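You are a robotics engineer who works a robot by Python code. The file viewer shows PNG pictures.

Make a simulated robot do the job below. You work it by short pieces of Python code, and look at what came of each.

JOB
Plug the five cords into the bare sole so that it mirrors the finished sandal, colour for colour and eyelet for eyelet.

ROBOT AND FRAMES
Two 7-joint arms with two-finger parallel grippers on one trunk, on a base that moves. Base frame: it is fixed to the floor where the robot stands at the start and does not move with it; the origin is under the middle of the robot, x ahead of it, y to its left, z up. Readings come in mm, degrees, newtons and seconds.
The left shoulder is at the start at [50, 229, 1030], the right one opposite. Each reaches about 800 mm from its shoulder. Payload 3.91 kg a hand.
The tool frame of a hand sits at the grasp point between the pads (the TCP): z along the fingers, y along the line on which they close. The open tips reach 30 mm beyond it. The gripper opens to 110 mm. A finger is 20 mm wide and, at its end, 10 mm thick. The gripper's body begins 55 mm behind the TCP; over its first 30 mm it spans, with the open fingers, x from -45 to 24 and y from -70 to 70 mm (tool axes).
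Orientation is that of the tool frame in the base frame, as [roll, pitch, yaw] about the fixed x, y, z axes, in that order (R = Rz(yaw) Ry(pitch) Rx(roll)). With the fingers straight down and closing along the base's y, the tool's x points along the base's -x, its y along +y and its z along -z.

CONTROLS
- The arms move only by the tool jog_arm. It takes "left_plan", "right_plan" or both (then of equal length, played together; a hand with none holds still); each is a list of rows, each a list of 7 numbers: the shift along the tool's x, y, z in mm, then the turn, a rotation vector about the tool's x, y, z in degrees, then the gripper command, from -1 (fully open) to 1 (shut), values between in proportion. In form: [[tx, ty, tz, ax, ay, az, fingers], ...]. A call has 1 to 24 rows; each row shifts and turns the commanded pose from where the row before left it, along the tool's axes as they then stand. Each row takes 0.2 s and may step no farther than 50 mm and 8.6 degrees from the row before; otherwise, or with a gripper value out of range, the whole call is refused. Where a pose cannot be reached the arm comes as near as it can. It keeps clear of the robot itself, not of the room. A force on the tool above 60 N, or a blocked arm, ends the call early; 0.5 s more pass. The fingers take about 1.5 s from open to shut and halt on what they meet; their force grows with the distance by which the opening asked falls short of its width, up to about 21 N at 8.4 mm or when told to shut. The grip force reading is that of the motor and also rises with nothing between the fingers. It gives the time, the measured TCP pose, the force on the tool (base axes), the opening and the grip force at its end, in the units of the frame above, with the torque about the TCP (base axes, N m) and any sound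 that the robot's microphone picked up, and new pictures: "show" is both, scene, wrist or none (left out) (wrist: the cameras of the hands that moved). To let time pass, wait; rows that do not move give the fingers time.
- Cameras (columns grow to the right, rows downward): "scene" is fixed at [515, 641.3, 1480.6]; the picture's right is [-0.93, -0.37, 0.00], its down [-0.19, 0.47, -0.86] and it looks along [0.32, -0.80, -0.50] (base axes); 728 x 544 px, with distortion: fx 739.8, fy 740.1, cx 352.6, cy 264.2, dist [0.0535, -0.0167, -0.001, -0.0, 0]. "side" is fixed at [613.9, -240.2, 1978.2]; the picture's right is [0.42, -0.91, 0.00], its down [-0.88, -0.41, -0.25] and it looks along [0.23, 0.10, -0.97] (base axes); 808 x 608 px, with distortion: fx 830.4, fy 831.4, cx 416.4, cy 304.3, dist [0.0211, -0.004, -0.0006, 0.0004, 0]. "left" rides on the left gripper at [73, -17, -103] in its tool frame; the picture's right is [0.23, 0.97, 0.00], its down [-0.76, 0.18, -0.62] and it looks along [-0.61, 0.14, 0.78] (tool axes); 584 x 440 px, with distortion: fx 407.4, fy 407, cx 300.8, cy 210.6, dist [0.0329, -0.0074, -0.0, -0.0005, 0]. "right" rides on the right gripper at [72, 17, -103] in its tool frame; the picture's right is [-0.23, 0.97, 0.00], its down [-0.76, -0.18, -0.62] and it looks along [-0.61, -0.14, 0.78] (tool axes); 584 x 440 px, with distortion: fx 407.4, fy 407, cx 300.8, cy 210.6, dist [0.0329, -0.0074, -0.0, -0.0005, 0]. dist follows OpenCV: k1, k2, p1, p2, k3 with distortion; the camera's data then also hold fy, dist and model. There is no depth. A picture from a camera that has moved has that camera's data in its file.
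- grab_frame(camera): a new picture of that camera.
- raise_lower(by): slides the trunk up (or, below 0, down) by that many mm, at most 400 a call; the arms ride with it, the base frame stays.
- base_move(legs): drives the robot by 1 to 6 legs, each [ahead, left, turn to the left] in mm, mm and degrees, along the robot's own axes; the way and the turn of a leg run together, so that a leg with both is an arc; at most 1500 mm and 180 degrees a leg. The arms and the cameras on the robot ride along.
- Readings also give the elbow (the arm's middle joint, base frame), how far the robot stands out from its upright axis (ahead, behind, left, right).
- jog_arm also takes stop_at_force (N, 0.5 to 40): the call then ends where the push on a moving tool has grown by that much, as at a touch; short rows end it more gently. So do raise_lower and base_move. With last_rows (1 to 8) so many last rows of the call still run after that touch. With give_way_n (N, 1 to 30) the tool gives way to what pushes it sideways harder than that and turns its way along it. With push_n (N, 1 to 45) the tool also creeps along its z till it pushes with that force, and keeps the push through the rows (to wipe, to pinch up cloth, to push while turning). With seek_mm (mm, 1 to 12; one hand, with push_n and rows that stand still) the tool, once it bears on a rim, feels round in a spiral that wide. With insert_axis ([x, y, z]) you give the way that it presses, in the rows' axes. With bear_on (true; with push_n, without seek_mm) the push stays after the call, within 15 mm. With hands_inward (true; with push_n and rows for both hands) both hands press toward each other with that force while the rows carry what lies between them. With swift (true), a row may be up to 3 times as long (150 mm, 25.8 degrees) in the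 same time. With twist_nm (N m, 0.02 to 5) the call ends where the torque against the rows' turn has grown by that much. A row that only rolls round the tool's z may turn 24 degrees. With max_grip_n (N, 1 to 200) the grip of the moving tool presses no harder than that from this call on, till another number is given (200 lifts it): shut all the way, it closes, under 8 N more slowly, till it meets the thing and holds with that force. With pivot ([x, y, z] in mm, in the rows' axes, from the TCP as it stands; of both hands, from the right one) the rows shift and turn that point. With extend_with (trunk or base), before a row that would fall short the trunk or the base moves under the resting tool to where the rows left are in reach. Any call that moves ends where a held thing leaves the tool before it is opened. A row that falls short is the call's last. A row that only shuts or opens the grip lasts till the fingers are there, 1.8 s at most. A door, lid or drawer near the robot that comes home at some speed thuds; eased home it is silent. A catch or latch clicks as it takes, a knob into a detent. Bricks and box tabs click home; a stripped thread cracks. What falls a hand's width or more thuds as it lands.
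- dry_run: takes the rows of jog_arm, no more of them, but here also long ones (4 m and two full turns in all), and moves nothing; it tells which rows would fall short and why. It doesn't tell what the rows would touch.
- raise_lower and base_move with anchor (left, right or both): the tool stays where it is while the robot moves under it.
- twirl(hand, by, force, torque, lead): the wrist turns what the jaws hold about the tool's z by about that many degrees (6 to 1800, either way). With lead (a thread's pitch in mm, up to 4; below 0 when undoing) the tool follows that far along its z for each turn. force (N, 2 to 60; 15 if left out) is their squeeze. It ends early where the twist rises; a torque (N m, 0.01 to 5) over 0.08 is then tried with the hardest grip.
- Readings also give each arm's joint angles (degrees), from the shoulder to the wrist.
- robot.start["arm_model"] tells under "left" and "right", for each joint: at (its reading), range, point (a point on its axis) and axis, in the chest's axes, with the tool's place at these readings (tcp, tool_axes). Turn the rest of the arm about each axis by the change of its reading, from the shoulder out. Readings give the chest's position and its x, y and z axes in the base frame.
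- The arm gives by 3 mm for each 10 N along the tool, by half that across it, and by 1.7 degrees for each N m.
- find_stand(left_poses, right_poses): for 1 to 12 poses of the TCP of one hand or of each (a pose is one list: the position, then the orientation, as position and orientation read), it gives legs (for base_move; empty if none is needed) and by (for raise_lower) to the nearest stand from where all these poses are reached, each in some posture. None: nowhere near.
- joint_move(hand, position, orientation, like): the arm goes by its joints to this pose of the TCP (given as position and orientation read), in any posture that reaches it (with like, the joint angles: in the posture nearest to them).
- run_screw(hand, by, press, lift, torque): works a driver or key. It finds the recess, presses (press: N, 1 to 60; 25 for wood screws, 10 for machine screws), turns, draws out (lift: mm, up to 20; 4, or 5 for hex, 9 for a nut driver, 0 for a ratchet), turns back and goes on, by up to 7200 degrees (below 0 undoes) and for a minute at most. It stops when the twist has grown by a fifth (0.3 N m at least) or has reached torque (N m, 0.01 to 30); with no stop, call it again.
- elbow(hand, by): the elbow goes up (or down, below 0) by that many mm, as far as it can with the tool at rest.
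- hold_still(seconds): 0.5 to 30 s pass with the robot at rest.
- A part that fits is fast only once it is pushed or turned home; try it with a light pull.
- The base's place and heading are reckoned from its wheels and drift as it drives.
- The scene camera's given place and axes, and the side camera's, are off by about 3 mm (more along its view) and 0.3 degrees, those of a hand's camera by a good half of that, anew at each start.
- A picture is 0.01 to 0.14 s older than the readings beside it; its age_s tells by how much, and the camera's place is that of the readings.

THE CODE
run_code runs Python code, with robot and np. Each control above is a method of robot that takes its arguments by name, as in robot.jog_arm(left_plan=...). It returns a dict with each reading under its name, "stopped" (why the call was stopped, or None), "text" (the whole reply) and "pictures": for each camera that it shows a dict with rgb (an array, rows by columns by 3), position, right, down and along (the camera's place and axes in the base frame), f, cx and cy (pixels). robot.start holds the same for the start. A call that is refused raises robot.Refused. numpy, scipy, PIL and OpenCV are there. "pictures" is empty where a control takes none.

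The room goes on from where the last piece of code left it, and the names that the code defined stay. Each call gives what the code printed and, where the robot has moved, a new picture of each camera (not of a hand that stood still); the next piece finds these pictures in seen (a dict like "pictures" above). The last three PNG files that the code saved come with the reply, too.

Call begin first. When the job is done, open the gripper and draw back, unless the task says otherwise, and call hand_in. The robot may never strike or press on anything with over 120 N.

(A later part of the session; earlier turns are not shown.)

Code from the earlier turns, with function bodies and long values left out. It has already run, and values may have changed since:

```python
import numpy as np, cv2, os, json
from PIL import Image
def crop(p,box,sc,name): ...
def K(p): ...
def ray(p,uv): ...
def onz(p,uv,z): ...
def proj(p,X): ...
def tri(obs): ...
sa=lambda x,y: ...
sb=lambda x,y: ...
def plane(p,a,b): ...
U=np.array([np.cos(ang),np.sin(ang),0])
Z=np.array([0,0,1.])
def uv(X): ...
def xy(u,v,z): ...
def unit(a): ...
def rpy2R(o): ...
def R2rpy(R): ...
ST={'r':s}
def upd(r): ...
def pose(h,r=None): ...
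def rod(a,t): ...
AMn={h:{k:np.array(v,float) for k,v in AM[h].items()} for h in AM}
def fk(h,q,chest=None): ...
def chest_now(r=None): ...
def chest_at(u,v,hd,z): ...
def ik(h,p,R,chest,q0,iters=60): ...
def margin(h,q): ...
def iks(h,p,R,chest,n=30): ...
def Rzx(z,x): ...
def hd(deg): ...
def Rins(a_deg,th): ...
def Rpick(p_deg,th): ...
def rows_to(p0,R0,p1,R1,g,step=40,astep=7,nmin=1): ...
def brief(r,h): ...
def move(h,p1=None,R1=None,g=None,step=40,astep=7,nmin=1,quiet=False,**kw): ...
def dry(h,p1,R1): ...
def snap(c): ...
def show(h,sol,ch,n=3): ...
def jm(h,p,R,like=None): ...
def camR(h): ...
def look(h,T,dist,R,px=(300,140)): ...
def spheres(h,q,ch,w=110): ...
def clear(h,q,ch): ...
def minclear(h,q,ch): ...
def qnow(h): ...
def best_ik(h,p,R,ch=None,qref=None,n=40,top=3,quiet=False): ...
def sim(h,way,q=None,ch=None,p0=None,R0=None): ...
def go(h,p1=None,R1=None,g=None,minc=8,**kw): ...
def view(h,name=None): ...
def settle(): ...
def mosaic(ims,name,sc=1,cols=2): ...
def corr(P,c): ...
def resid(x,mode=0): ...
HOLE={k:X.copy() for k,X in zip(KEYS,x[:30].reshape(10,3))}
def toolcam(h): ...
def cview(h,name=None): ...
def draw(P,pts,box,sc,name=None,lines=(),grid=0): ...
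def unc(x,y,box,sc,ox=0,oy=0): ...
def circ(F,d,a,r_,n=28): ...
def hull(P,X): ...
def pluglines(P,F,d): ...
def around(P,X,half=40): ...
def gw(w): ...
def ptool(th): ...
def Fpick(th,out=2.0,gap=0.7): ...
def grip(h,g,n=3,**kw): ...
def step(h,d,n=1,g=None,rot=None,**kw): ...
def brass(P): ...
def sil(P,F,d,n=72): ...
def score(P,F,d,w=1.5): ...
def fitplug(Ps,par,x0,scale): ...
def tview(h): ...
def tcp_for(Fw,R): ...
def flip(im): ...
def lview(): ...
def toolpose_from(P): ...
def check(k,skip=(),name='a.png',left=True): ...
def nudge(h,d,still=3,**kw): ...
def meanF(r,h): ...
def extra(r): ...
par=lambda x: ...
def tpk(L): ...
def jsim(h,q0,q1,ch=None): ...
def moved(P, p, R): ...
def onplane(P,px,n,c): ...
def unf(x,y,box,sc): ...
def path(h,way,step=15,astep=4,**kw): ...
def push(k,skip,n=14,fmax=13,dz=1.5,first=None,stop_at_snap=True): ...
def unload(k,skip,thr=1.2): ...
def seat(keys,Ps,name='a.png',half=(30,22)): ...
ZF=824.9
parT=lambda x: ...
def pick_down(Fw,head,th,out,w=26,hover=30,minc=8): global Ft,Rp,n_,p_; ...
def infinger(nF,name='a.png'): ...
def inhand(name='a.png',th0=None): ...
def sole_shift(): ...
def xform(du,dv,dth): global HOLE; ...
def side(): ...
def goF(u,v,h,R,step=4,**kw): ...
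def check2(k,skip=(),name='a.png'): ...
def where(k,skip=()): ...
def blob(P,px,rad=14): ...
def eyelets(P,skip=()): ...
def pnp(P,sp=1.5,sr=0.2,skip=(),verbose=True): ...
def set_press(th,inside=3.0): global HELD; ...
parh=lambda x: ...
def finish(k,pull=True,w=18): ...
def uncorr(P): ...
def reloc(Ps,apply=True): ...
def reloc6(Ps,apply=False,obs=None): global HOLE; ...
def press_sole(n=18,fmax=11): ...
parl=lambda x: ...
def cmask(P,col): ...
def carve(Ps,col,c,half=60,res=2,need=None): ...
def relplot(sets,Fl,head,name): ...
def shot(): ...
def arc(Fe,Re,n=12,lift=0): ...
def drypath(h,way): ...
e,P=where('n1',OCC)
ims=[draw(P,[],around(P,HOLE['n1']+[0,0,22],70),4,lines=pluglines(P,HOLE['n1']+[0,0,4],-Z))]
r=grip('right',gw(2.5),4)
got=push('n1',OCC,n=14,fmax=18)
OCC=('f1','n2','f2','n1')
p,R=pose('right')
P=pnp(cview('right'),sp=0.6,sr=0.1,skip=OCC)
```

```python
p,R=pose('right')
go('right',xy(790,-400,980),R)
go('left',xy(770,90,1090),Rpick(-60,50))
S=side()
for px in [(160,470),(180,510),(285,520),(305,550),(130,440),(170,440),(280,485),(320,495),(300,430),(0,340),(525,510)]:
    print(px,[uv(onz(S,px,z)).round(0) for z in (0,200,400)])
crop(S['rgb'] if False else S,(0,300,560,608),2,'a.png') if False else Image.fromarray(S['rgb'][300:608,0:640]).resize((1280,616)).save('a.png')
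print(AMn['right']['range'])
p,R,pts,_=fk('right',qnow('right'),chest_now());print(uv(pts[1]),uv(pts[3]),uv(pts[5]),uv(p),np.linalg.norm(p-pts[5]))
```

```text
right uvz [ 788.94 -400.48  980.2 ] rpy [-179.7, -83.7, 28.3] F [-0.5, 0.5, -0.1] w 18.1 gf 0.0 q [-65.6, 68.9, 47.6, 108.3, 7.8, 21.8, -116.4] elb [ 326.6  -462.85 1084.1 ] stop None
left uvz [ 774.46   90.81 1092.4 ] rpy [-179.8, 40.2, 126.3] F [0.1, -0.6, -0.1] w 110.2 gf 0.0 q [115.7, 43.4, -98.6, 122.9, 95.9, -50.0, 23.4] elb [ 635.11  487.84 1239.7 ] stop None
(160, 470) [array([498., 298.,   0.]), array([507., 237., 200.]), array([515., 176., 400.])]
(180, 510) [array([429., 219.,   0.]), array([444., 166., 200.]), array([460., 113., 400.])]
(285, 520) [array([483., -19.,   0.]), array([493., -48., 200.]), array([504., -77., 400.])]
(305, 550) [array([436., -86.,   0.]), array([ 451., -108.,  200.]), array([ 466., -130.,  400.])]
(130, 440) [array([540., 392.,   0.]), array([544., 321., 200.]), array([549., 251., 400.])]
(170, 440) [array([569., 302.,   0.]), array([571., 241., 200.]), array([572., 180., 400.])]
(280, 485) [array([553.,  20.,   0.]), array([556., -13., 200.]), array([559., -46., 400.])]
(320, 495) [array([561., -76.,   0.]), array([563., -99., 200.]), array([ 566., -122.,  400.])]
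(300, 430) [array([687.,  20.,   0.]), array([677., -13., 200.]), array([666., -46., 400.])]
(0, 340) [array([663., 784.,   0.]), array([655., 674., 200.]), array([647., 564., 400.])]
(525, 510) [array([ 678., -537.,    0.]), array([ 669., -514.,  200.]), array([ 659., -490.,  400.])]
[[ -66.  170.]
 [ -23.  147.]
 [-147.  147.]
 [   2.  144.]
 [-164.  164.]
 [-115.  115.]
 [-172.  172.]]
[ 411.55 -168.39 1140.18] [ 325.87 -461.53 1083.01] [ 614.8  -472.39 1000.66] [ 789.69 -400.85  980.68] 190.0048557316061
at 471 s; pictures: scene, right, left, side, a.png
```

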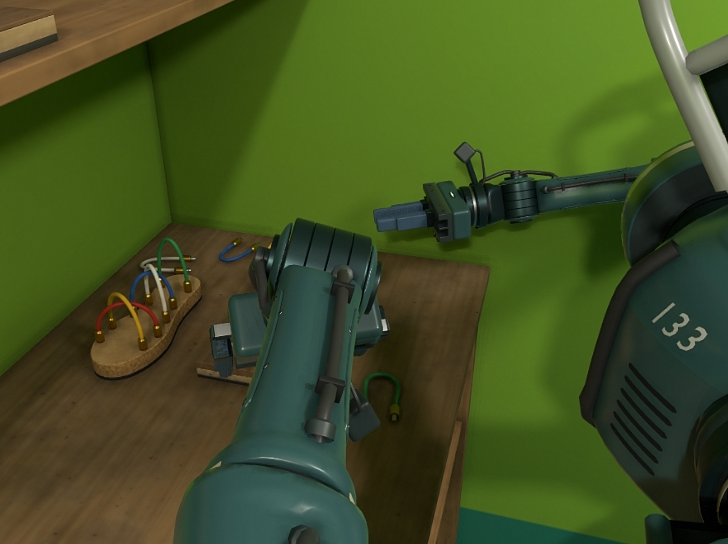

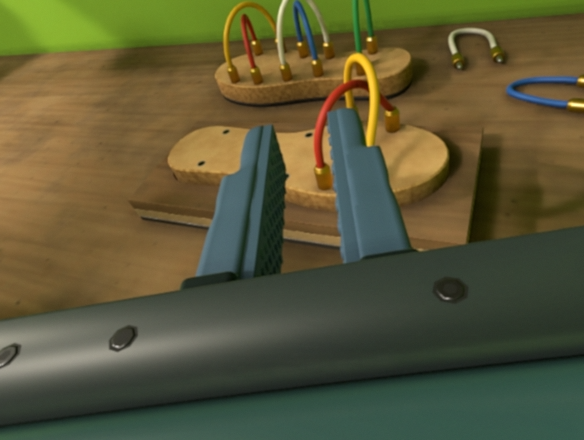

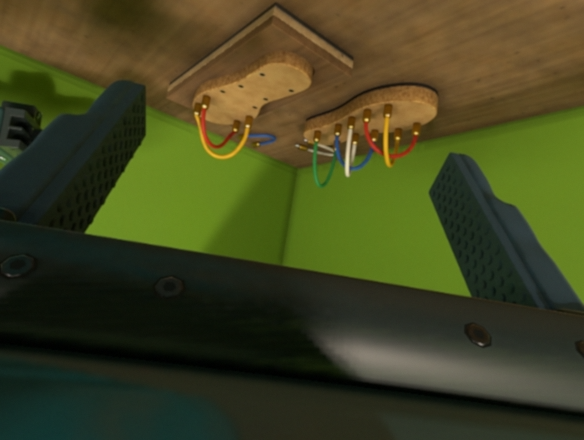

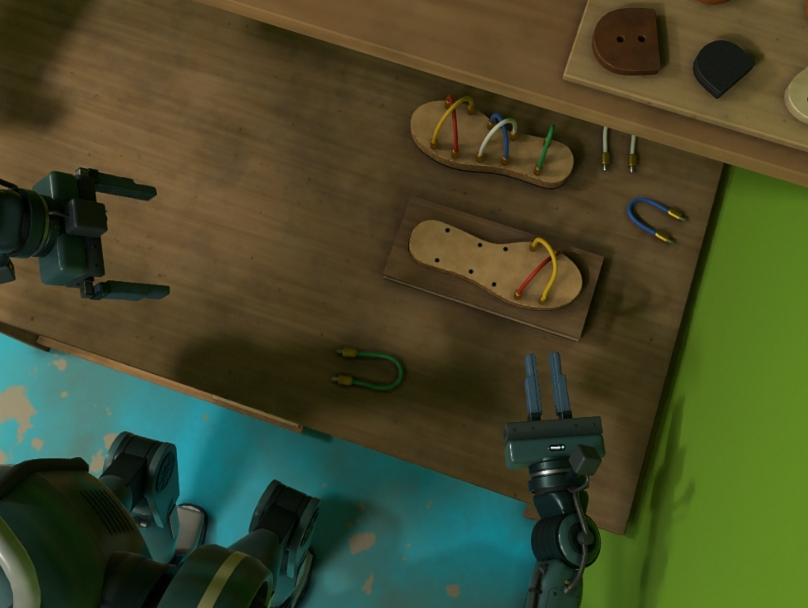

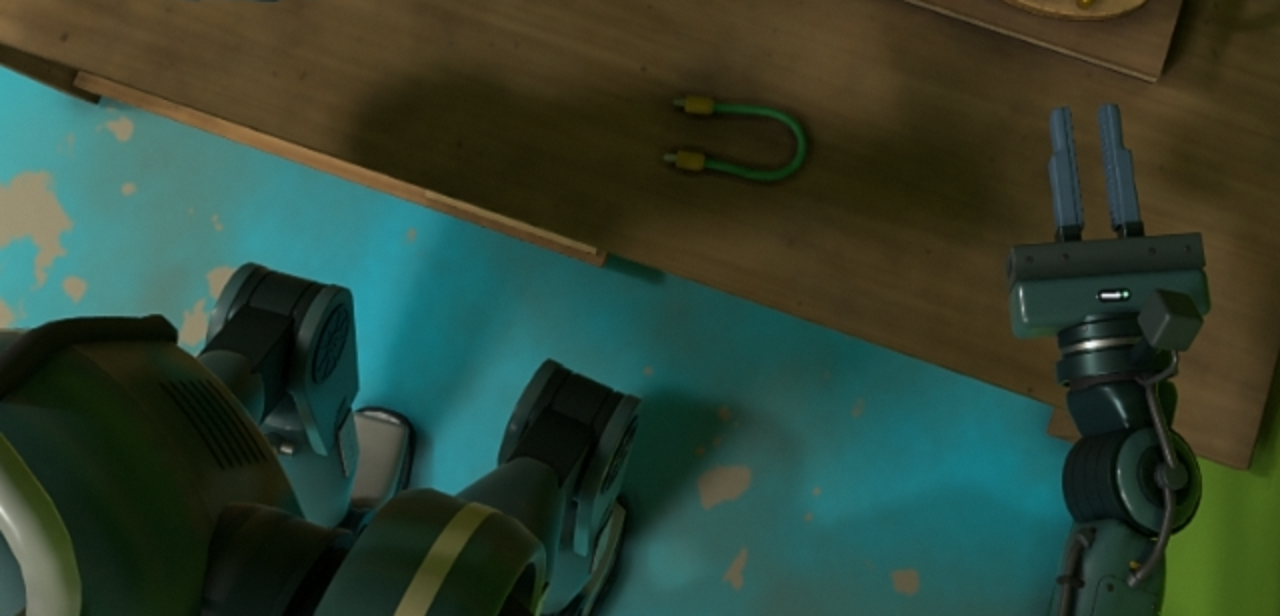

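```python
print(robot.start['text'][:1500])
def reach(ch,F,head,th,out=-1.8,h='right',n=25):
    R=Rpick(head,th);p=F-R@Fpick(th,out);sol=iks(h,p,R,ch,n)
    if not sol: return None
    q=max(sol,key=lambda q:min(margin(h,q),25)+min(minclear(h,q,ch)[0],30));return q.round(0),round(margin(h,q)),clear(h,q,ch)
Fb=xy(1072.5,-531,ZF);Fw_=xy(1168,-452.5,ZF)
for (u,v,hh,z) in [(350,-150,45,1100),(350,-200,60,1100),(350,-200,75,1100),(350,-200,60,1140)]:
    ch=chest_at(u,v,hh+6.1,z);print('stand',u,v,hh,z,'shoulder',uv(fk('right',np.zeros(7),ch)[2][1]))
    print('  blue66',reach(ch,Fb,-100,66))
    print('  blue84',reach(ch,Fb,-100,84))
    print('  white 120',reach(ch,Fw_,10,60))
    print('  white 100',reach(ch,Fw_,10,75))
```

```text
clock: 0.0
left_position: [445.0, 69.8, 1128.6]
left_orientation: [-179.9, 0.0, -179.9]
left_force: [-1.3, -0.7, 0.1]
left_torque: [0.0, 0.01, 0.01]
left_width: 110.2
left_finger_force: 0.0
left_joint angles: [119.7, 17.0, -79.6, 72.9, 113.8, -115.2, 64.0]
left_elbow: [310.6, 302.0, 1183.0]
right_position: [290.8, -197.7, 1172.6]
right_orientation: [-180.0, 0.0, 180.0]
right_force: [0.4, -0.3, -0.8]
right_torque: [-0.01, 0.02, -0.02]
right_width: 110.0
right_finger_force: 0.0
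right_joint angles: [-7.3, 141.4, 51.7, 102.8, -29.7, 102.9, -130.9]
right_elbow: [96.3, -411.7, 1276.1]
trunk travel left (down, up): [-250.0, 253.0]
robot x, y, heading: [-1.3, 0.7, 0.1]
stands out: [490.0, 295.0, 368.0, 483.0]
chest position: [-0.2, 0.0, 1030.1]
chest axes: [[1.0, 0.0, 0.0], [0.0, 1.0, 0.0], [0.0, 0.0, 1.0]]
stand 350 -150 45 1100 shoulder [ 546.39 -277.95 1100.  ]
  blue66 (array([  86.,   36.,  103.,   50., -116.,  -68.,   65.]), 44, {'wall': (41, 'body'), 'back': (117, 'body'), 'table': (74, 'body'), 'shelf': (167, 'elbow'), 'sole': (28, 'body'), 'sandal': (-16, 'cam')})
  blue84 (array([  87.,   46.,  103.,   45., -102.,  -77.,   56.]), 38, {'wall': (13, 'body'), 'back': (123, 'body'), 'table': (85, 'body'), 'shelf': (158, 'elbow'), 'sole': (48, 'body'), 'sandal': (29, 'cam')})
  white 120 (array([ 64.,  93., -85.,  60., 103., -43.,  -2.]), 54, {'wall': (7, 'elbow'), 'back': (103, 'body'), 'table': (65, 'cam'), 'shelf': (194, 'elbow'), 'sole': (21, 'cam'), 'sandal': (0, 'body')})
  white 100 (array([ 45.,  78., -39.,  37.,  82., -72., -10.]), 35, {'wall': (50, 'body'), 'back': (80, 'body'), 'table': (80, 'body'), 'shelf': (209, 'elbow'), 'sole': (56, 'cam'), 'sandal': (0, 'body')})
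stand 350 -200 60 1100 shoulder [ 572.82 -272.76 1100.  ]
  blue66 (array([  85.,   47.,  104.,   61., -112.,  -66.,   58.]), 43, {'wall': (41, 'body'), 'back': (117, 'body'), 'table': (74, 'body'), 'shelf': (159, 'elbow'), 'sole': (28, 'body'), 'sandal': (-16, 'cam')})
  blue84 (array([ 100.,   58.,  106.,   56., -113.,  -69.,   50.]), 41, {'wall': (13, 'body'), 'back': (124, 'body'), 'table': (85, 'body'), 'shelf': (117, 'elbow'), 'sole': (48, 'body'), 'sandal': (29, 'cam')})
  white 120 (array([ 70.,  46., 101.,  68., -48., -77., -70.]), 38, {'wall': (45, 'body'), 'back': (103, 'body'), 'table': (65, 'cam'), 'shelf': (209, 'elbow'), 'sole': (21, 'cam'), 'sandal': (0, 'body')})
  white 100 (array([ 62., 103., -92.,  51., 116., -57.,  -7.]), 44, {'wall': (40, 'elbow'), 'back': (80, 'body'), 'table': (80, 'body'), 'shelf': (146, 'elbow'), 'sole': (56, 'cam'), 'sandal': (0, 'body')})
stand 350 -200 75 1100 shoulder [ 584.06 -212.61 1100.  ]
  blue66 (array([  41.,  115., -115.,   56.,  130.,  -57.,  103.]), 32, {'wall': (41, 'body'), 'back': (117, 'body'), 'table': (74, 'body'), 'shelf': (84, 'elbow'), 'sole': (28, 'body'), 'sandal': (-16, 'cam')})
  blue84 (array([  97.,   83.,  101.,   47., -107.,  -74.,   47.]), 41, {'wall': (13, 'body'), 'back': (123, 'body'), 'table': (85, 'body'), 'shelf': (136, 'elbow'), 'sole': (48, 'body'), 'sandal': (29, 'cam')})
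  white 120 (array([108.,  75.,  99.,  62., 105.,  62.,  97.]), 48, {'wall': (45, 'body'), 'back': (103, 'body'), 'table': (65, 'cam'), 'shelf': (118, 'elbow'), 'sole': (21, 'cam'), 'sandal': (0, 'body')})
  white 100 (array([ 119.,   81.,   92.,   44., -102.,  -65.,  -61.]), 42, {'wall': (50, 'body'), 'back': (79, 'body'), 'table': (80, 'body'), 'shelf': (121, 'elbow'), 'sole': (56, 'cam'), 'sandal': (0, 'body')})
stand 350 -200 60 1140 shoulder [ 572.82 -272.76 1140.  ]
  blue66 (array([ 41., 101., -86.,  58., 101., -68., 118.]), 46, {'wall': (41, 'body'), 'back': (117, 'body'), 'table': (74, 'body'), 'shelf': (102, 'elbow'), 'sole': (28, 'body'), 'sandal': (-16, 'cam')})
  blue84 (array([  80.,  107., -111.,   53.,  -74.,   69.,  -76.]), 36, {'wall': (13, 'body'), 'back': (123, 'body'), 'table': (85, 'body'), 'shelf': (139, 'elbow'), 'sole': (48, 'body'), 'sandal': (29, 'cam')})
  white 120 (array([ 64.,  46., 106.,  65., -44., -74., -70.]), 41, {'wall': (45, 'body'), 'back': (103, 'body'), 'table': (65, 'cam'), 'shelf': (193, 'elbow'), 'sole': (21, 'cam'), 'sandal': (0, 'body')})
  white 100 (array([ 68.,  53., 105.,  48., 115.,  75., 124.]), 40, {'wall': (50, 'body'), 'back': (79, 'body'), 'table': (80, 'body'), 'shelf': (166, 'elbow'), 'sole': (56, 'cam'), 'sandal': (0, 'body')})
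at 471 s; pictures: none, as the robot has not moved
```

```python
S=side()
print('heel',[uv(onz(S,px,846)).round(0) for px in [(573,162),(565,148),(568,178)]])
print('green plugs',uv(onz(S,(540,170),855)),uv(onz(S,(548,142),855)),'arch',uv(onz(S,(552,127),915)))
print('white',uv(onz(S,(606,159),ZF)),uv(onz(S,(633,161),ZF)),'blue',uv(onz(S,(676,214),ZF)),uv(onz(S,(663,236),ZF)))
chA=chest_now();HB=50
chB=chest_at(350,-140,HB+6.1,1138)
def toB(p,R,c0,c1): return c1[0]+c1[1]@c0[1].T@(p-c0[0]), c1[1]@c0[1].T@R
# hover pose at stand B, expressed at stand A
pH,RH=xy(900,-330,1080),Rpick(10,70)
pA,RA=toB(pH,RH,chB,chA);print(uv(pA))
for q in iks('right',pA,RA,chA,30)[:30:2]:
    print(q.round(0),round(margin('right',q)),minclear('right',q,chA),'elbA',uv(fk('right',q,chA)[2][3]).round(0),'elbB',uv(fk('right',q,chB)[2][3]).round(0),jsim('right',qnow('right'),q))
print('left');print(sim('left',[(xy(680,230,1130),Rpick(-60,70))]))
```

```text
heel [array([1136., -364.,  846.]), array([1154., -347.,  846.]), array([1110., -364.,  846.])]
green plugs [1104.65 -321.76  855.  ] [1150.71 -320.54  855.  ] arch [1143.98 -318.68  915.  ]
white [1166.43 -411.07  824.9 ] [1175.87 -450.21  824.9 ] blue [1114.09 -531.47  824.9 ] [1075.02 -521.74  824.9 ]
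[ 571.01 -482.57 1082.14]
[ 138.   -2.   90.  125. -111.  -62.  -83.] 19 (32, 'wall', 'body') elbA [ 621. -179. 1369.] elbB [ 700.  -96. 1367.] ((-74, 'wall', 'body'), array([ 351.53, -669.52,  977.52]), array([ 834.73, -389.55, 1384.99]))
[ 79. 130. -60. 125.  96. -88.  38.] 17 (32, 'wall', 'body') elbA [ 231. -417. 1186.] elbB [ 631. -548. 1184.] ((26, 'wall', 'elbow'), array([ 578.85, -504.32,  977.52]), array([ 920.81, -336.1 , 1104.56]))
[  95.  125.  -67.  125.  -89.   99. -141.] 16 (32, 'wall', 'body') elbA [ 249. -433. 1134.] elbB [ 655. -545. 1132.] ((26, 'wall', 'elbow'), array([ 578.85, -489.17,  977.52]), array([ 830.79, -182.97, 1066.45]))
[ 100.    5.   69.  125.  -89. -101.  -90.] 14 (32, 'wall', 'body') elbA [ 713. -217. 1199.] elbB [ 788.  -51. 1197.] ((-62, 'wall', 'body'), array([ 444.2 , -684.  ,  977.52]), array([ 837.66, -389.55, 1315.45]))
[  97.    6.   67.  125.  -88. -105.  -90.] 10 (32, 'wall', 'body') elbA [ 714. -224. 1183.] elbB [ 794.  -54. 1181.] ((-61, 'wall', 'body'), array([ 449.9 , -684.25,  977.52]), array([ 838.05, -389.55, 1309.56]))
[ 112.  121.  -76.  125.   86. -109.   38.] 6 (32, 'wall', 'body') elbA [ 274. -442. 1090.] elbB [ 678. -532. 1087.] ((26, 'wall', 'elbow'), array([ 578.86, -521.08,  977.52]), array([ 927.14, -355.89, 1150.59]))
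[ 49. 144. -54. 125. 111. -61.  31.] 3 (32, 'wall', 'body') elbA [ 236. -361. 1309.] elbB [ 591. -509. 1307.] ((26, 'wall', 'elbow'), array([ 578.83, -494.4 ,  977.52]), array([ 908.1 , -301.  , 1060.07]))
[ 48. 145. -54. 125. 112. -61.  31.] 2 (32, 'wall', 'body') elbA [ 237. -359. 1312.] elbB [ 590. -507. 1310.] ((26, 'wall', 'elbow'), array([ 578.86, -494.19,  977.52]), array([ 907.58, -299.93, 1059.24]))
[ -64.   59.  102.  125.  -95.  111. -142.] 2 (32, 'wall', 'body') elbA [ 280. -444. 1081.] elbB [ 683. -528. 1079.] ((32, 'wall', 'body'), array([ 578.85, -489.09,  977.52]), array([ 817.29, -303.54, 1053.96]))
[ -64.   59.  102.  125.  -95.  111. -142.] 2 (32, 'wall', 'body') elbA [ 280. -444. 1082.] elbB [ 683. -528. 1079.] ((32, 'wall', 'body'), array([ 578.86, -489.17,  977.52]), array([ 817.29, -303.65, 1053.94]))
[ -64.   59.  102.  125.  -95.  111. -142.] 2 (32, 'wall', 'body') elbA [ 280. -444. 1082.] elbB [ 683. -528. 1080.] ((32, 'wall', 'body'), array([ 578.86, -489.17,  977.52]), array([ 817.29, -303.67, 1053.94]))
left
(array([129.52,  63.57, -94.02, 131.52, 120.46, -81.76,  11.15]), np.float64(0.00458785156802467), np.float64(12.484456480080667), (167, 'shelf', 'body'))
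at 471 s; pictures: none, as the robot has not moved
```

```python
HB=60;chB=chest_at(360,-115,HB+6.1,1110)
print('shoulder',uv(fk('right',np.zeros(7),chB)[2][1]))
def tp(F,head,th,out=-1.8,dz=0): R=Rpick(head,th);return (F+[0,0,dz]-R@Fpick(th,out),R)
Wc=xy(1166.4,-411,ZF);Bf=xy(1075,-521.7,ZF)+9*hd(-104)
Wf=Wc+9*hd(12)
for nm,(p,R) in (('white',tp(Wf,12,70)),('blue',tp(Bf,-104,66))):
    print(nm)
    for q in iks('right',p,R,chB,30)[::3]: print('  ',q.round(0),round(margin('right',q)),{k:v for k,v in clear('right',q,chB).items() if k!='table'},uv(fk('right',q,chB)[2][3]).round(0))
print('insert f3 at A')
Ri=Rins(-60,66);p=HOLE['f3']-Ri@Fpick(66,-1.8)
for q in iks('right',p,Ri,chA,30)[::3]: print('  ',q.round(0),round(margin('right',q)),minclear('right',q,chA),uv(fk('right',q,chA)[2][3]).round(0))
```

```text
shoulder [ 582.82 -187.76 1110.  ]
white
   [ 67.  58. 103.  50. -59. -78. -64.] 37 {'wall': (89, 'body'), 'back': (78, 'body'), 'shelf': (186, 'elbow'), 'sole': (46, 'cam'), 'sandal': (0, 'body')} [ 886. -210. 1048.]
   [ 108.  110. -113.   50.   93.  -62.  -13.] 34 {'wall': (89, 'body'), 'back': (78, 'body'), 'shelf': (196, 'elbow'), 'sole': (46, 'cam'), 'sandal': (0, 'body')} [ 797. -410. 1074.]
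   [-33. 109. -68.  50.  34.  44. 124.] 33 {'wall': (89, 'body'), 'back': (78, 'body'), 'shelf': (73, 'elbow'), 'sole': (46, 'cam'), 'sandal': (0, 'body')} [ 867. -294. 1176.]
   [ 28.  56.  88.  50. -12. -91. -46.] 24 {'wall': (89, 'body'), 'back': (78, 'body'), 'shelf': (217, 'wrist'), 'sole': (33, 'elbow'), 'sandal': (0, 'body')} [ 851. -259.  971.]
   [ -17.   60.   72.   50. -138.   85.  158.] 14 {'wall': (89, 'body'), 'back': (78, 'body'), 'shelf': (217, 'wrist'), 'sole': (46, 'cam'), 'sandal': (0, 'body')} [ 806. -359.  978.]
   [162.  73. 108.  50.  18.  42. 131.] 8 {'wall': (89, 'body'), 'back': (78, 'body'), 'shelf': (76, 'elbow'), 'sole': (46, 'cam'), 'sandal': (0, 'body')} [ 857. -316. 1179.]
   [-61.  68.  66.  50. -96.  66. 167.] 5 {'wall': (89, 'body'), 'back': (78, 'body'), 'shelf': (213, 'elbow'), 'sole': (46, 'cam'), 'sandal': (0, 'body')} [ 795. -408. 1056.]
   [ 162.   73.  108.   50. -162.  -42.  -49.] 2 {'wall': (89, 'body'), 'back': (78, 'body'), 'shelf': (76, 'elbow'), 'sole': (46, 'cam'), 'sandal': (0, 'body')} [ 857. -316. 1179.]
blue
   [ 34. 103. -92.  46. -63.  65. -76.] 44 {'wall': (36, 'body'), 'back': (111, 'body'), 'shelf': (112, 'elbow'), 'sole': (28, 'body'), 'sandal': (-13, 'cam')} [ 833. -368. 1152.]
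   [  73.  105. -108.   46.  -86.   75.  -73.] 39 {'wall': (36, 'body'), 'back': (111, 'body'), 'shelf': (146, 'elbow'), 'sole': (28, 'body'), 'sandal': (-13, 'cam')} [ 815. -394. 1122.]
   [ 13. 103. -84.  46. 130. -61. 101.] 34 {'wall': (36, 'body'), 'back': (111, 'body'), 'shelf': (99, 'elbow'), 'sole': (28, 'body'), 'sandal': (-13, 'cam')} [ 842. -351. 1161.]
   [128.  71. 115.  46.   4.  54. -99.] 32 {'wall': (36, 'body'), 'back': (112, 'body'), 'shelf': (86, 'elbow'), 'sole': (28, 'body'), 'sandal': (-13, 'cam')} [ 877. -278. 1155.]
   [  3. 104. -79.  46. 137. -59.  99.] 27 {'wall': (36, 'body'), 'back': (111, 'body'), 'shelf': (94, 'elbow'), 'sole': (28, 'body'), 'sandal': (-13, 'cam')} [ 847. -342. 1164.]
   [155.  74. 110.  46. 158. -55.  92.] 6 {'wall': (36, 'body'), 'back': (111, 'body'), 'shelf': (84, 'elbow'), 'sole': (28, 'body'), 'sandal': (-13, 'cam')} [ 862. -312. 1166.]
   [ -62.   69.   64.   46. -121.   89.  -77.] 4 {'wall': (36, 'body'), 'back': (111, 'body'), 'shelf': (208, 'elbow'), 'sole': (28, 'body'), 'sandal': (-13, 'cam')} [ 799. -405. 1059.]
   [167.  75. 106.  46. -32.  57. -85.] 3 {'wall': (36, 'body'), 'back': (111, 'body'), 'shelf': (87, 'elbow'), 'sole': (28, 'body'), 'sandal': (-13, 'cam')} [ 855. -326. 1167.]
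   [ -64.  111.  -64.   46.   19.   55. -105.] 2 {'wall': (36, 'body'), 'back': (111, 'body'), 'shelf': (95, 'elbow'), 'sole': (28, 'body'), 'sandal': (-13, 'cam')} [ 883. -261. 1144.]
   [ -64.  111.  -64.   46. -161.  -55.   75.] 2 {'wall': (36, 'body'), 'back': (111, 'body'), 'shelf': (95, 'elbow'), 'sole': (28, 'body'), 'sandal': (-13, 'cam')} [ 883. -261. 1144.]
insert f3 at A
   [ 31.   5. -14.  79. 130.  82.  66.] 28 (1, 'sole', 'body') [ 588. -193.  886.]
   [ 39.  21. -37.  79. 151.  94.  80.] 13 (1, 'sole', 'body') [ 607. -269.  921.]
   [  80.   33. -109.   79. -155.   95.  120.] 9 (1, 'sole', 'body') [ 677. -322. 1089.]
   [  31.  -15.   13.   79.  -72.  -64. -125.] 8 (1, 'sole', 'body') [583. -91. 893.]
   [  32.  -19.   18.   79.  -76.  -60. -126.] 4 (1, 'sole', 'body') [585. -73. 901.]
   [ 44.  26. -49.  79. 161.  97.  87.] 3 (1, 'sole', 'body') [ 619. -294.  946.]
at 471 s; pictures: none, as the robot has not moved
```

```python
p,R=pose('right')
go('right',xy(800,-370,1090),R)
go('left',xy(720,230,1130),Rpick(-60,70))
p,R=pose('left')
for nm,Rr in (('a',Rzx(unit(hd(110)-0.15*Z),Z)),('b',Rzx(unit(hd(90)-0.15*Z),Z))):
    print(nm,sim('left',[(xy(600,500,1150),Rr)]))
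print(ST['r']['text'])
```

```text
right uvz [ 798.33 -371.06 1091.5 ] rpy [179.1, -83.7, 29.8] F [0.1, -0.6, 1.0] w 18.1 gf 0.1 q [-67.9, 68.7, 69.2, 118.2, -40.9, 17.6, -56.4] elb [ 321.69 -460.88 1095.1 ] stop None
left uvz [ 717.58  228.54 1125.8 ] rpy [180.0, 20.2, 126.7] F [0.2, 0.4, 0.6] w 110.2 gf 0.0 q [126.8, 60.5, -95.9, 125.2, 117.6, -80.7, 7.2] elb [ 554.4   548.87 1241.  ] stop None
a (array([ 158.68,   24.57, -145.  ,  142.  ,  119.52, -113.  ,   -6.24]), np.float64(130.72399487917767), np.float64(2.0), (176, 'shelf', 'body'))
b (array([ 164.18,   27.5 , -145.  ,  142.  ,  109.03, -113.  ,  -21.82]), np.float64(120.79731814726289), np.float64(2.0), (178, 'shelf', 'body'))
clock: 472.9
left_position: [687.1, 308.3, 1125.8]
left_orientation: [180.0, 20.2, 126.7]
left_force: [0.2, 0.4, 0.6]
left_torque: [0.0, 0.0, 0.0]
left_width: 110.2
left_finger_force: 0.0
left_joint angles: [126.8, 60.5, -95.9, 125.2, 117.6, -80.7, 7.2]
left_elbow: [488.7, 608.1, 1241.0]
right_position: [835.7, -279.9, 1092.6]
right_orientation: [-179.7, -83.8, 28.5]
right_force: [-0.6, -0.6, 0.9]
right_torque: [0.01, 0.01, 0.0]
right_width: 18.1
right_finger_force: 0.1
right_joint angles: [-67.4, 68.6, 68.5, 118.1, -40.4, 17.6, -57.1]
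right_elbow: [371.8, -421.5, 1095.1]
left joints allow a turn about the tool's z of: [180.0, -170.0]
trunk travel left (down, up): [-360.0, 143.0]
robot x, y, heading: [357.4, 103.5, 6.1]
stands out: [474.0, 295.0, 550.0, 581.0]
chest position: [354.9, 100.8, 1139.5]
chest axes: [[0.9944, 0.1059, -0.0001], [-0.1059, 0.9944, 0.0001], [0.0001, -0.0001, 1.0]]
stops so far: 1
at 473 s; pictures: scene, right, left, side
```

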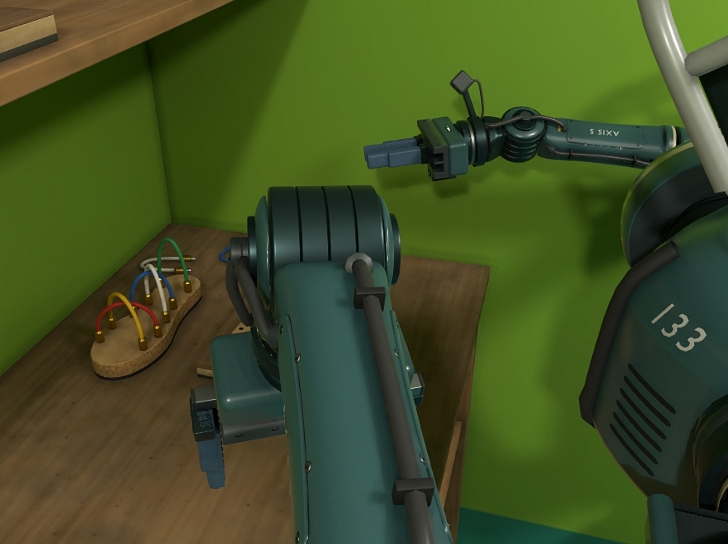

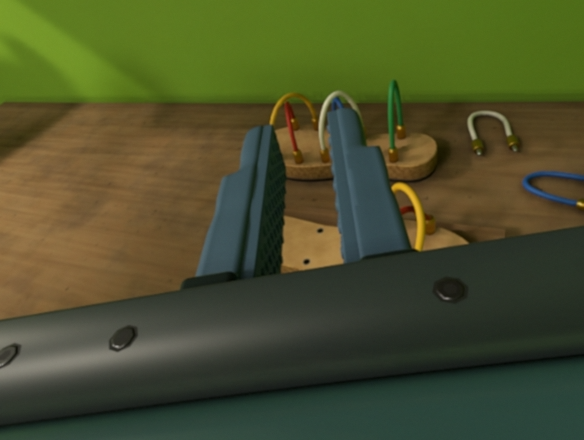

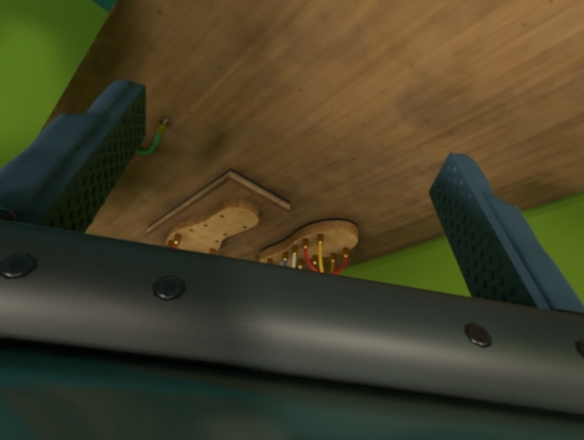

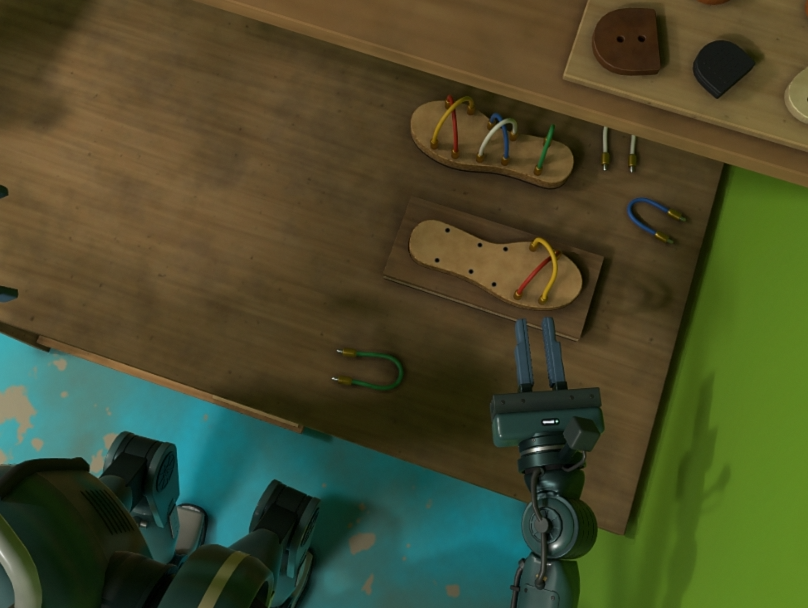

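```python
p,R=pose('left')
for hh,th in ((10,80),(80,80),(125,75)):
    print(sim('left',[(xy(740,230,1130),Rpick(hh,th))]))
    go('left',xy(740,230,1130),Rpick(hh,th))
Image.fromarray(snap('left')['rgb']).resize((876,660)).save('a.png')
```

```text
(array([ 135.71,   45.92, -106.84,  118.23,  115.37,  -89.1 ,   78.32]), np.float64(0.0014076432929753763), np.float64(18.50206029532619), (176, 'shelf', 'body'))
left uvz [ 741.95  230.39 1131.1 ] rpy [179.8, 9.8, -163.1] F [0.4, -0.2, -0.5] w 110.2 gf 0.1 q [135.3, 45.4, -106.5, 117.4, 115.4, -89.7, 78.4] elb [ 581.18  495.09 1300.1 ] stop None
(array([ 141.97,   36.35, -117.59,  111.54,  123.86,  -91.53,  143.23]), np.float64(0.1935380304808954), np.float64(23.46606510466289), (143, 'shelf', 'body'))
left uvz [ 739.51  230.16 1131.5 ] rpy [180.0, 10.0, -93.8] F [0.3, 0.3, -0.2] w 110.2 gf 0.0 q [142.4, 36.0, -118.1, 111.4, 124.2, -91.3, 142.6] elb [ 582.98  458.75 1341.1 ] stop None
(array([ 155.08,   20.13, -141.6 ,  104.46,  144.58,  -84.6 ,  169.92]), np.float64(0.22787755061745393), np.float64(2.0), (119, 'shelf', 'wrist'))
left uvz [ 740.09  230.   1128.1 ] rpy [179.9, 15.1, -48.3] F [0.0, 0.1, 0.2] w 110.2 gf 0.1 q [152.3, 22.4, -137.9, 104.2, 141.8, -86.7, 173.0] elb [ 563.13  395.8  1388.1 ] stop None
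at 480 s; pictures: scene, left, side, a.png
```

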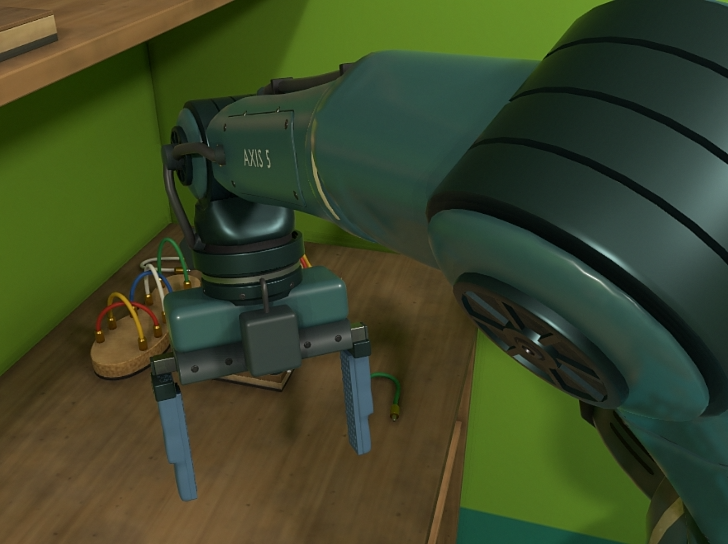

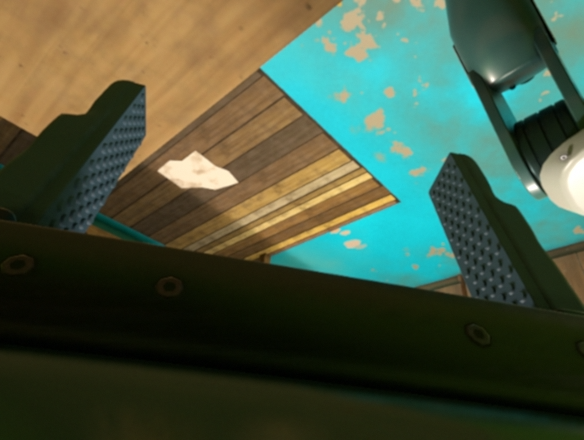

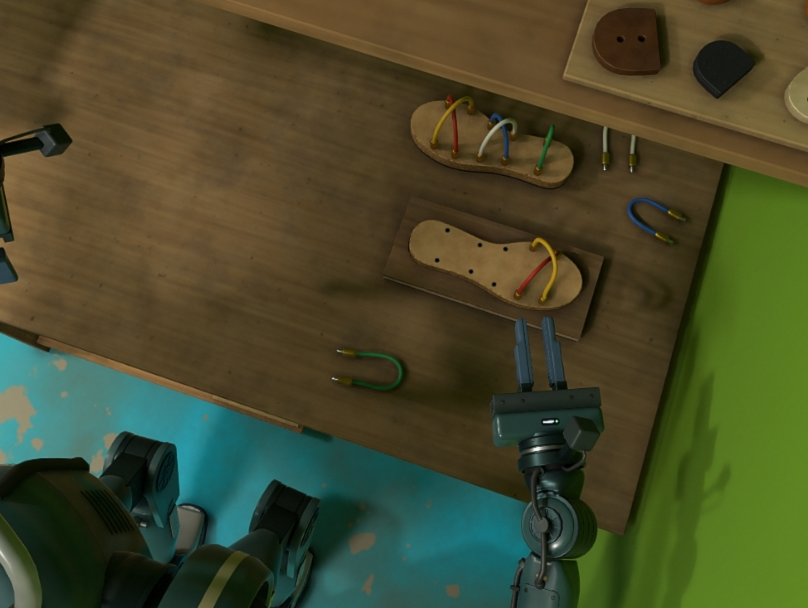

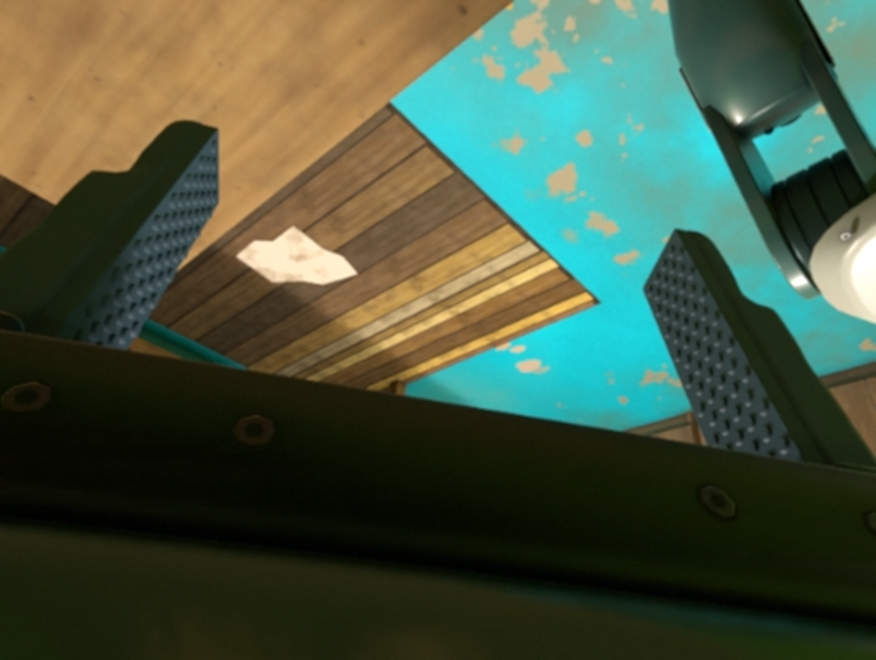

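```python
Pq=cview('left');print([uv(onz(Pq,px,800)).round(0) for px in [(262,70),(398,201),(270,255)]])
go('left',xy(740,200,1130),Rpick(60,80))
r=upd(robot.base_move(legs=[[-40,0,0],[0,0,30]]));print(r['text'])
```

```text
[array([645., 400., 800.]), array([338., 405., 800.]), array([340., 696., 800.])]
left uvz [ 740.55  199.55 1130.7 ] rpy [-179.7, 10.0, -113.8] F [0.1, 0.4, 0.7] w 110.2 gf 0.1 q [142.9, 32.2, -116.7, 111.9, 124.1, -87.0, 126.5] elb [ 587.7   436.58 1351.2 ] stop None
clock: 484.4
left_position: [540.0, 428.5, 1131.8]
left_orientation: [-179.7, 10.1, -84.7]
left_force: [0.3, 0.1, -1.1]
left_torque: [-0.02, -0.03, 0.02]
left_width: 110.2
left_finger_force: 0.0
left_joint angles: [142.9, 32.1, -116.7, 111.9, 124.2, -87.0, 126.6]
left_elbow: [276.9, 533.4, 1349.3]
right_position: [919.1, -2.3, 1091.8]
right_orientation: [-179.9, -84.0, 57.7]
right_force: [0.0, -0.5, -0.2]
right_torque: [0.0, -0.02, 0.04]
right_width: 18.1
right_finger_force: 0.1
right_joint angles: [-67.5, 68.6, 68.7, 118.1, -40.6, 17.5, -56.9]
right_elbow: [588.5, -350.2, 1098.5]
trunk travel left (down, up): [-359.0, 144.0]
robot x, y, heading: [311.5, 97.9, 35.2]
stands out: [474.0, 295.0, 446.0, 581.0]
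chest position: [313.9, 97.1, 1138.9]
chest axes: [[0.8179, 0.5753, 0.0], [-0.5753, 0.8179, 0.0002], [0.0001, -0.0002, 1.0]]
stops so far: 1
at 484 s; pictures: scene, right, left, side
```

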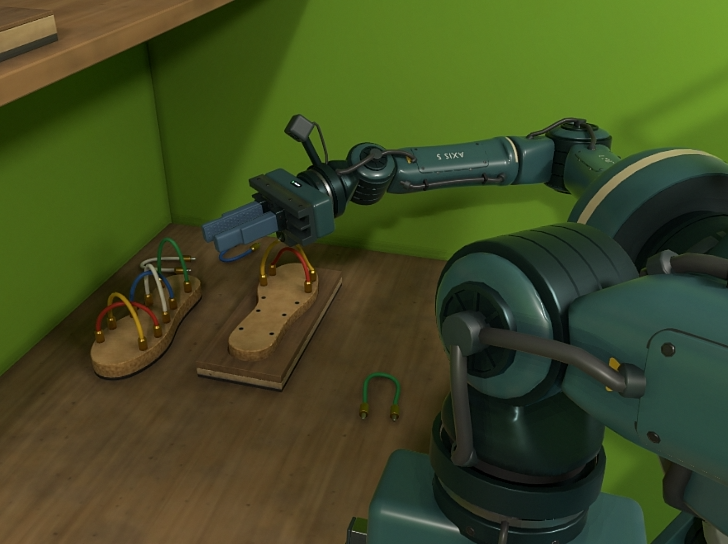

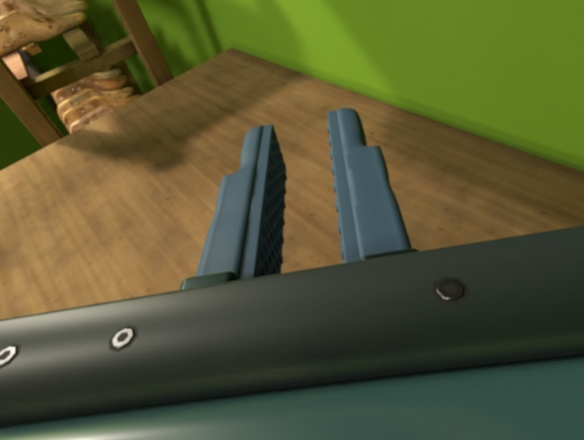

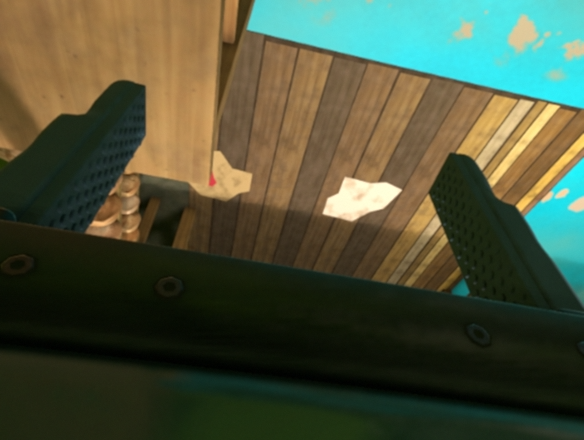

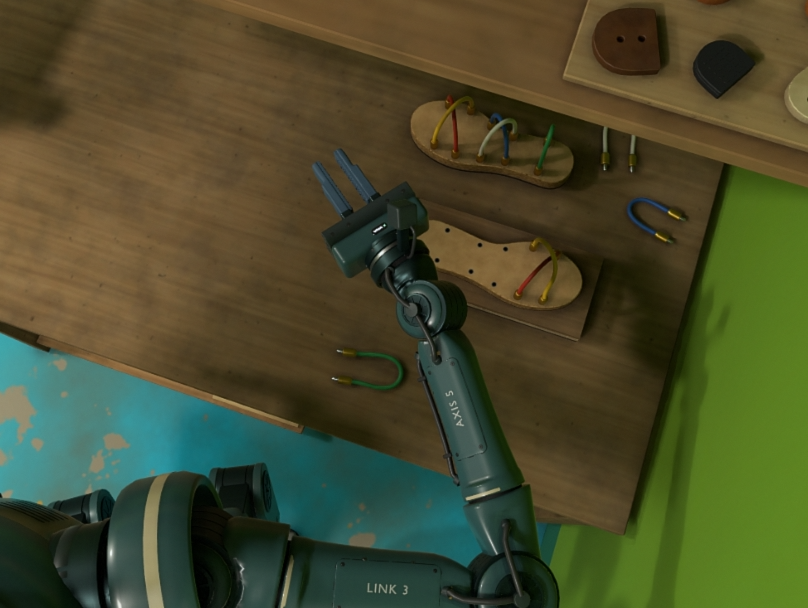

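```python
def base_uv():
    x,y,h_=ST['r']['robot x, y, heading'];c=uv(np.array([x,y,0]));return c[0],c[1],h_-np.degrees(np.arctan2(U[1],U[0]))
def leg_to(u,v):
    u0,v0,h0=base_uv();a=np.radians(h0);du,dv=u-u0,v-v0
    return [float(du*np.cos(a)+dv*np.sin(a)),float(-du*np.sin(a)+dv*np.cos(a)),0]
r=upd(robot.base_move(legs=[[0,0,60-base_uv()[2]]]));print(r['stopped'],base_uv())
r=upd(robot.base_move(legs=[leg_to(325,-115)]));print(r['stopped'],base_uv())
print(r['text'])
```

```text
None (np.float64(320.2733614998788), np.float64(62.8480223520834), np.float64(59.5))
None (np.float64(325.5686410631483), np.float64(-121.23473081710085), np.float64(59.400000000000006))
clock: 488.2
left_position: [361.9, 319.0, 1130.5]
left_orientation: [-179.7, 10.2, -53.7]
left_force: [0.8, -0.7, -0.5]
left_torque: [-0.01, 0.02, 0.0]
left_width: 110.2
left_finger_force: 0.0
left_joint angles: [142.9, 32.1, -116.7, 111.8, 124.2, -87.0, 126.6]
left_elbow: [83.8, 273.2, 1351.6]
right_position: [909.3, 144.1, 1091.3]
right_orientation: [-179.9, -83.9, 88.6]
right_force: [-0.4, -0.5, 0.9]
right_torque: [0.01, -0.01, 0.03]
right_width: 18.1
right_finger_force: 0.0
right_joint angles: [-67.5, 68.6, 68.7, 118.1, -40.6, 17.5, -57.0]
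right_elbow: [805.1, -327.7, 1093.1]
trunk travel left (down, up): [-359.0, 144.0]
robot x, y, heading: [337.2, -83.6, 65.9]
stands out: [474.0, 295.0, 446.0, 581.0]
chest position: [338.3, -81.3, 1138.7]
chest axes: [[0.4074, 0.9132, 0.0003], [-0.9132, 0.4074, 0.0002], [0.0001, -0.0003, 1.0]]
stops so far: 1
at 488 s; pictures: scene, right, left, side
```

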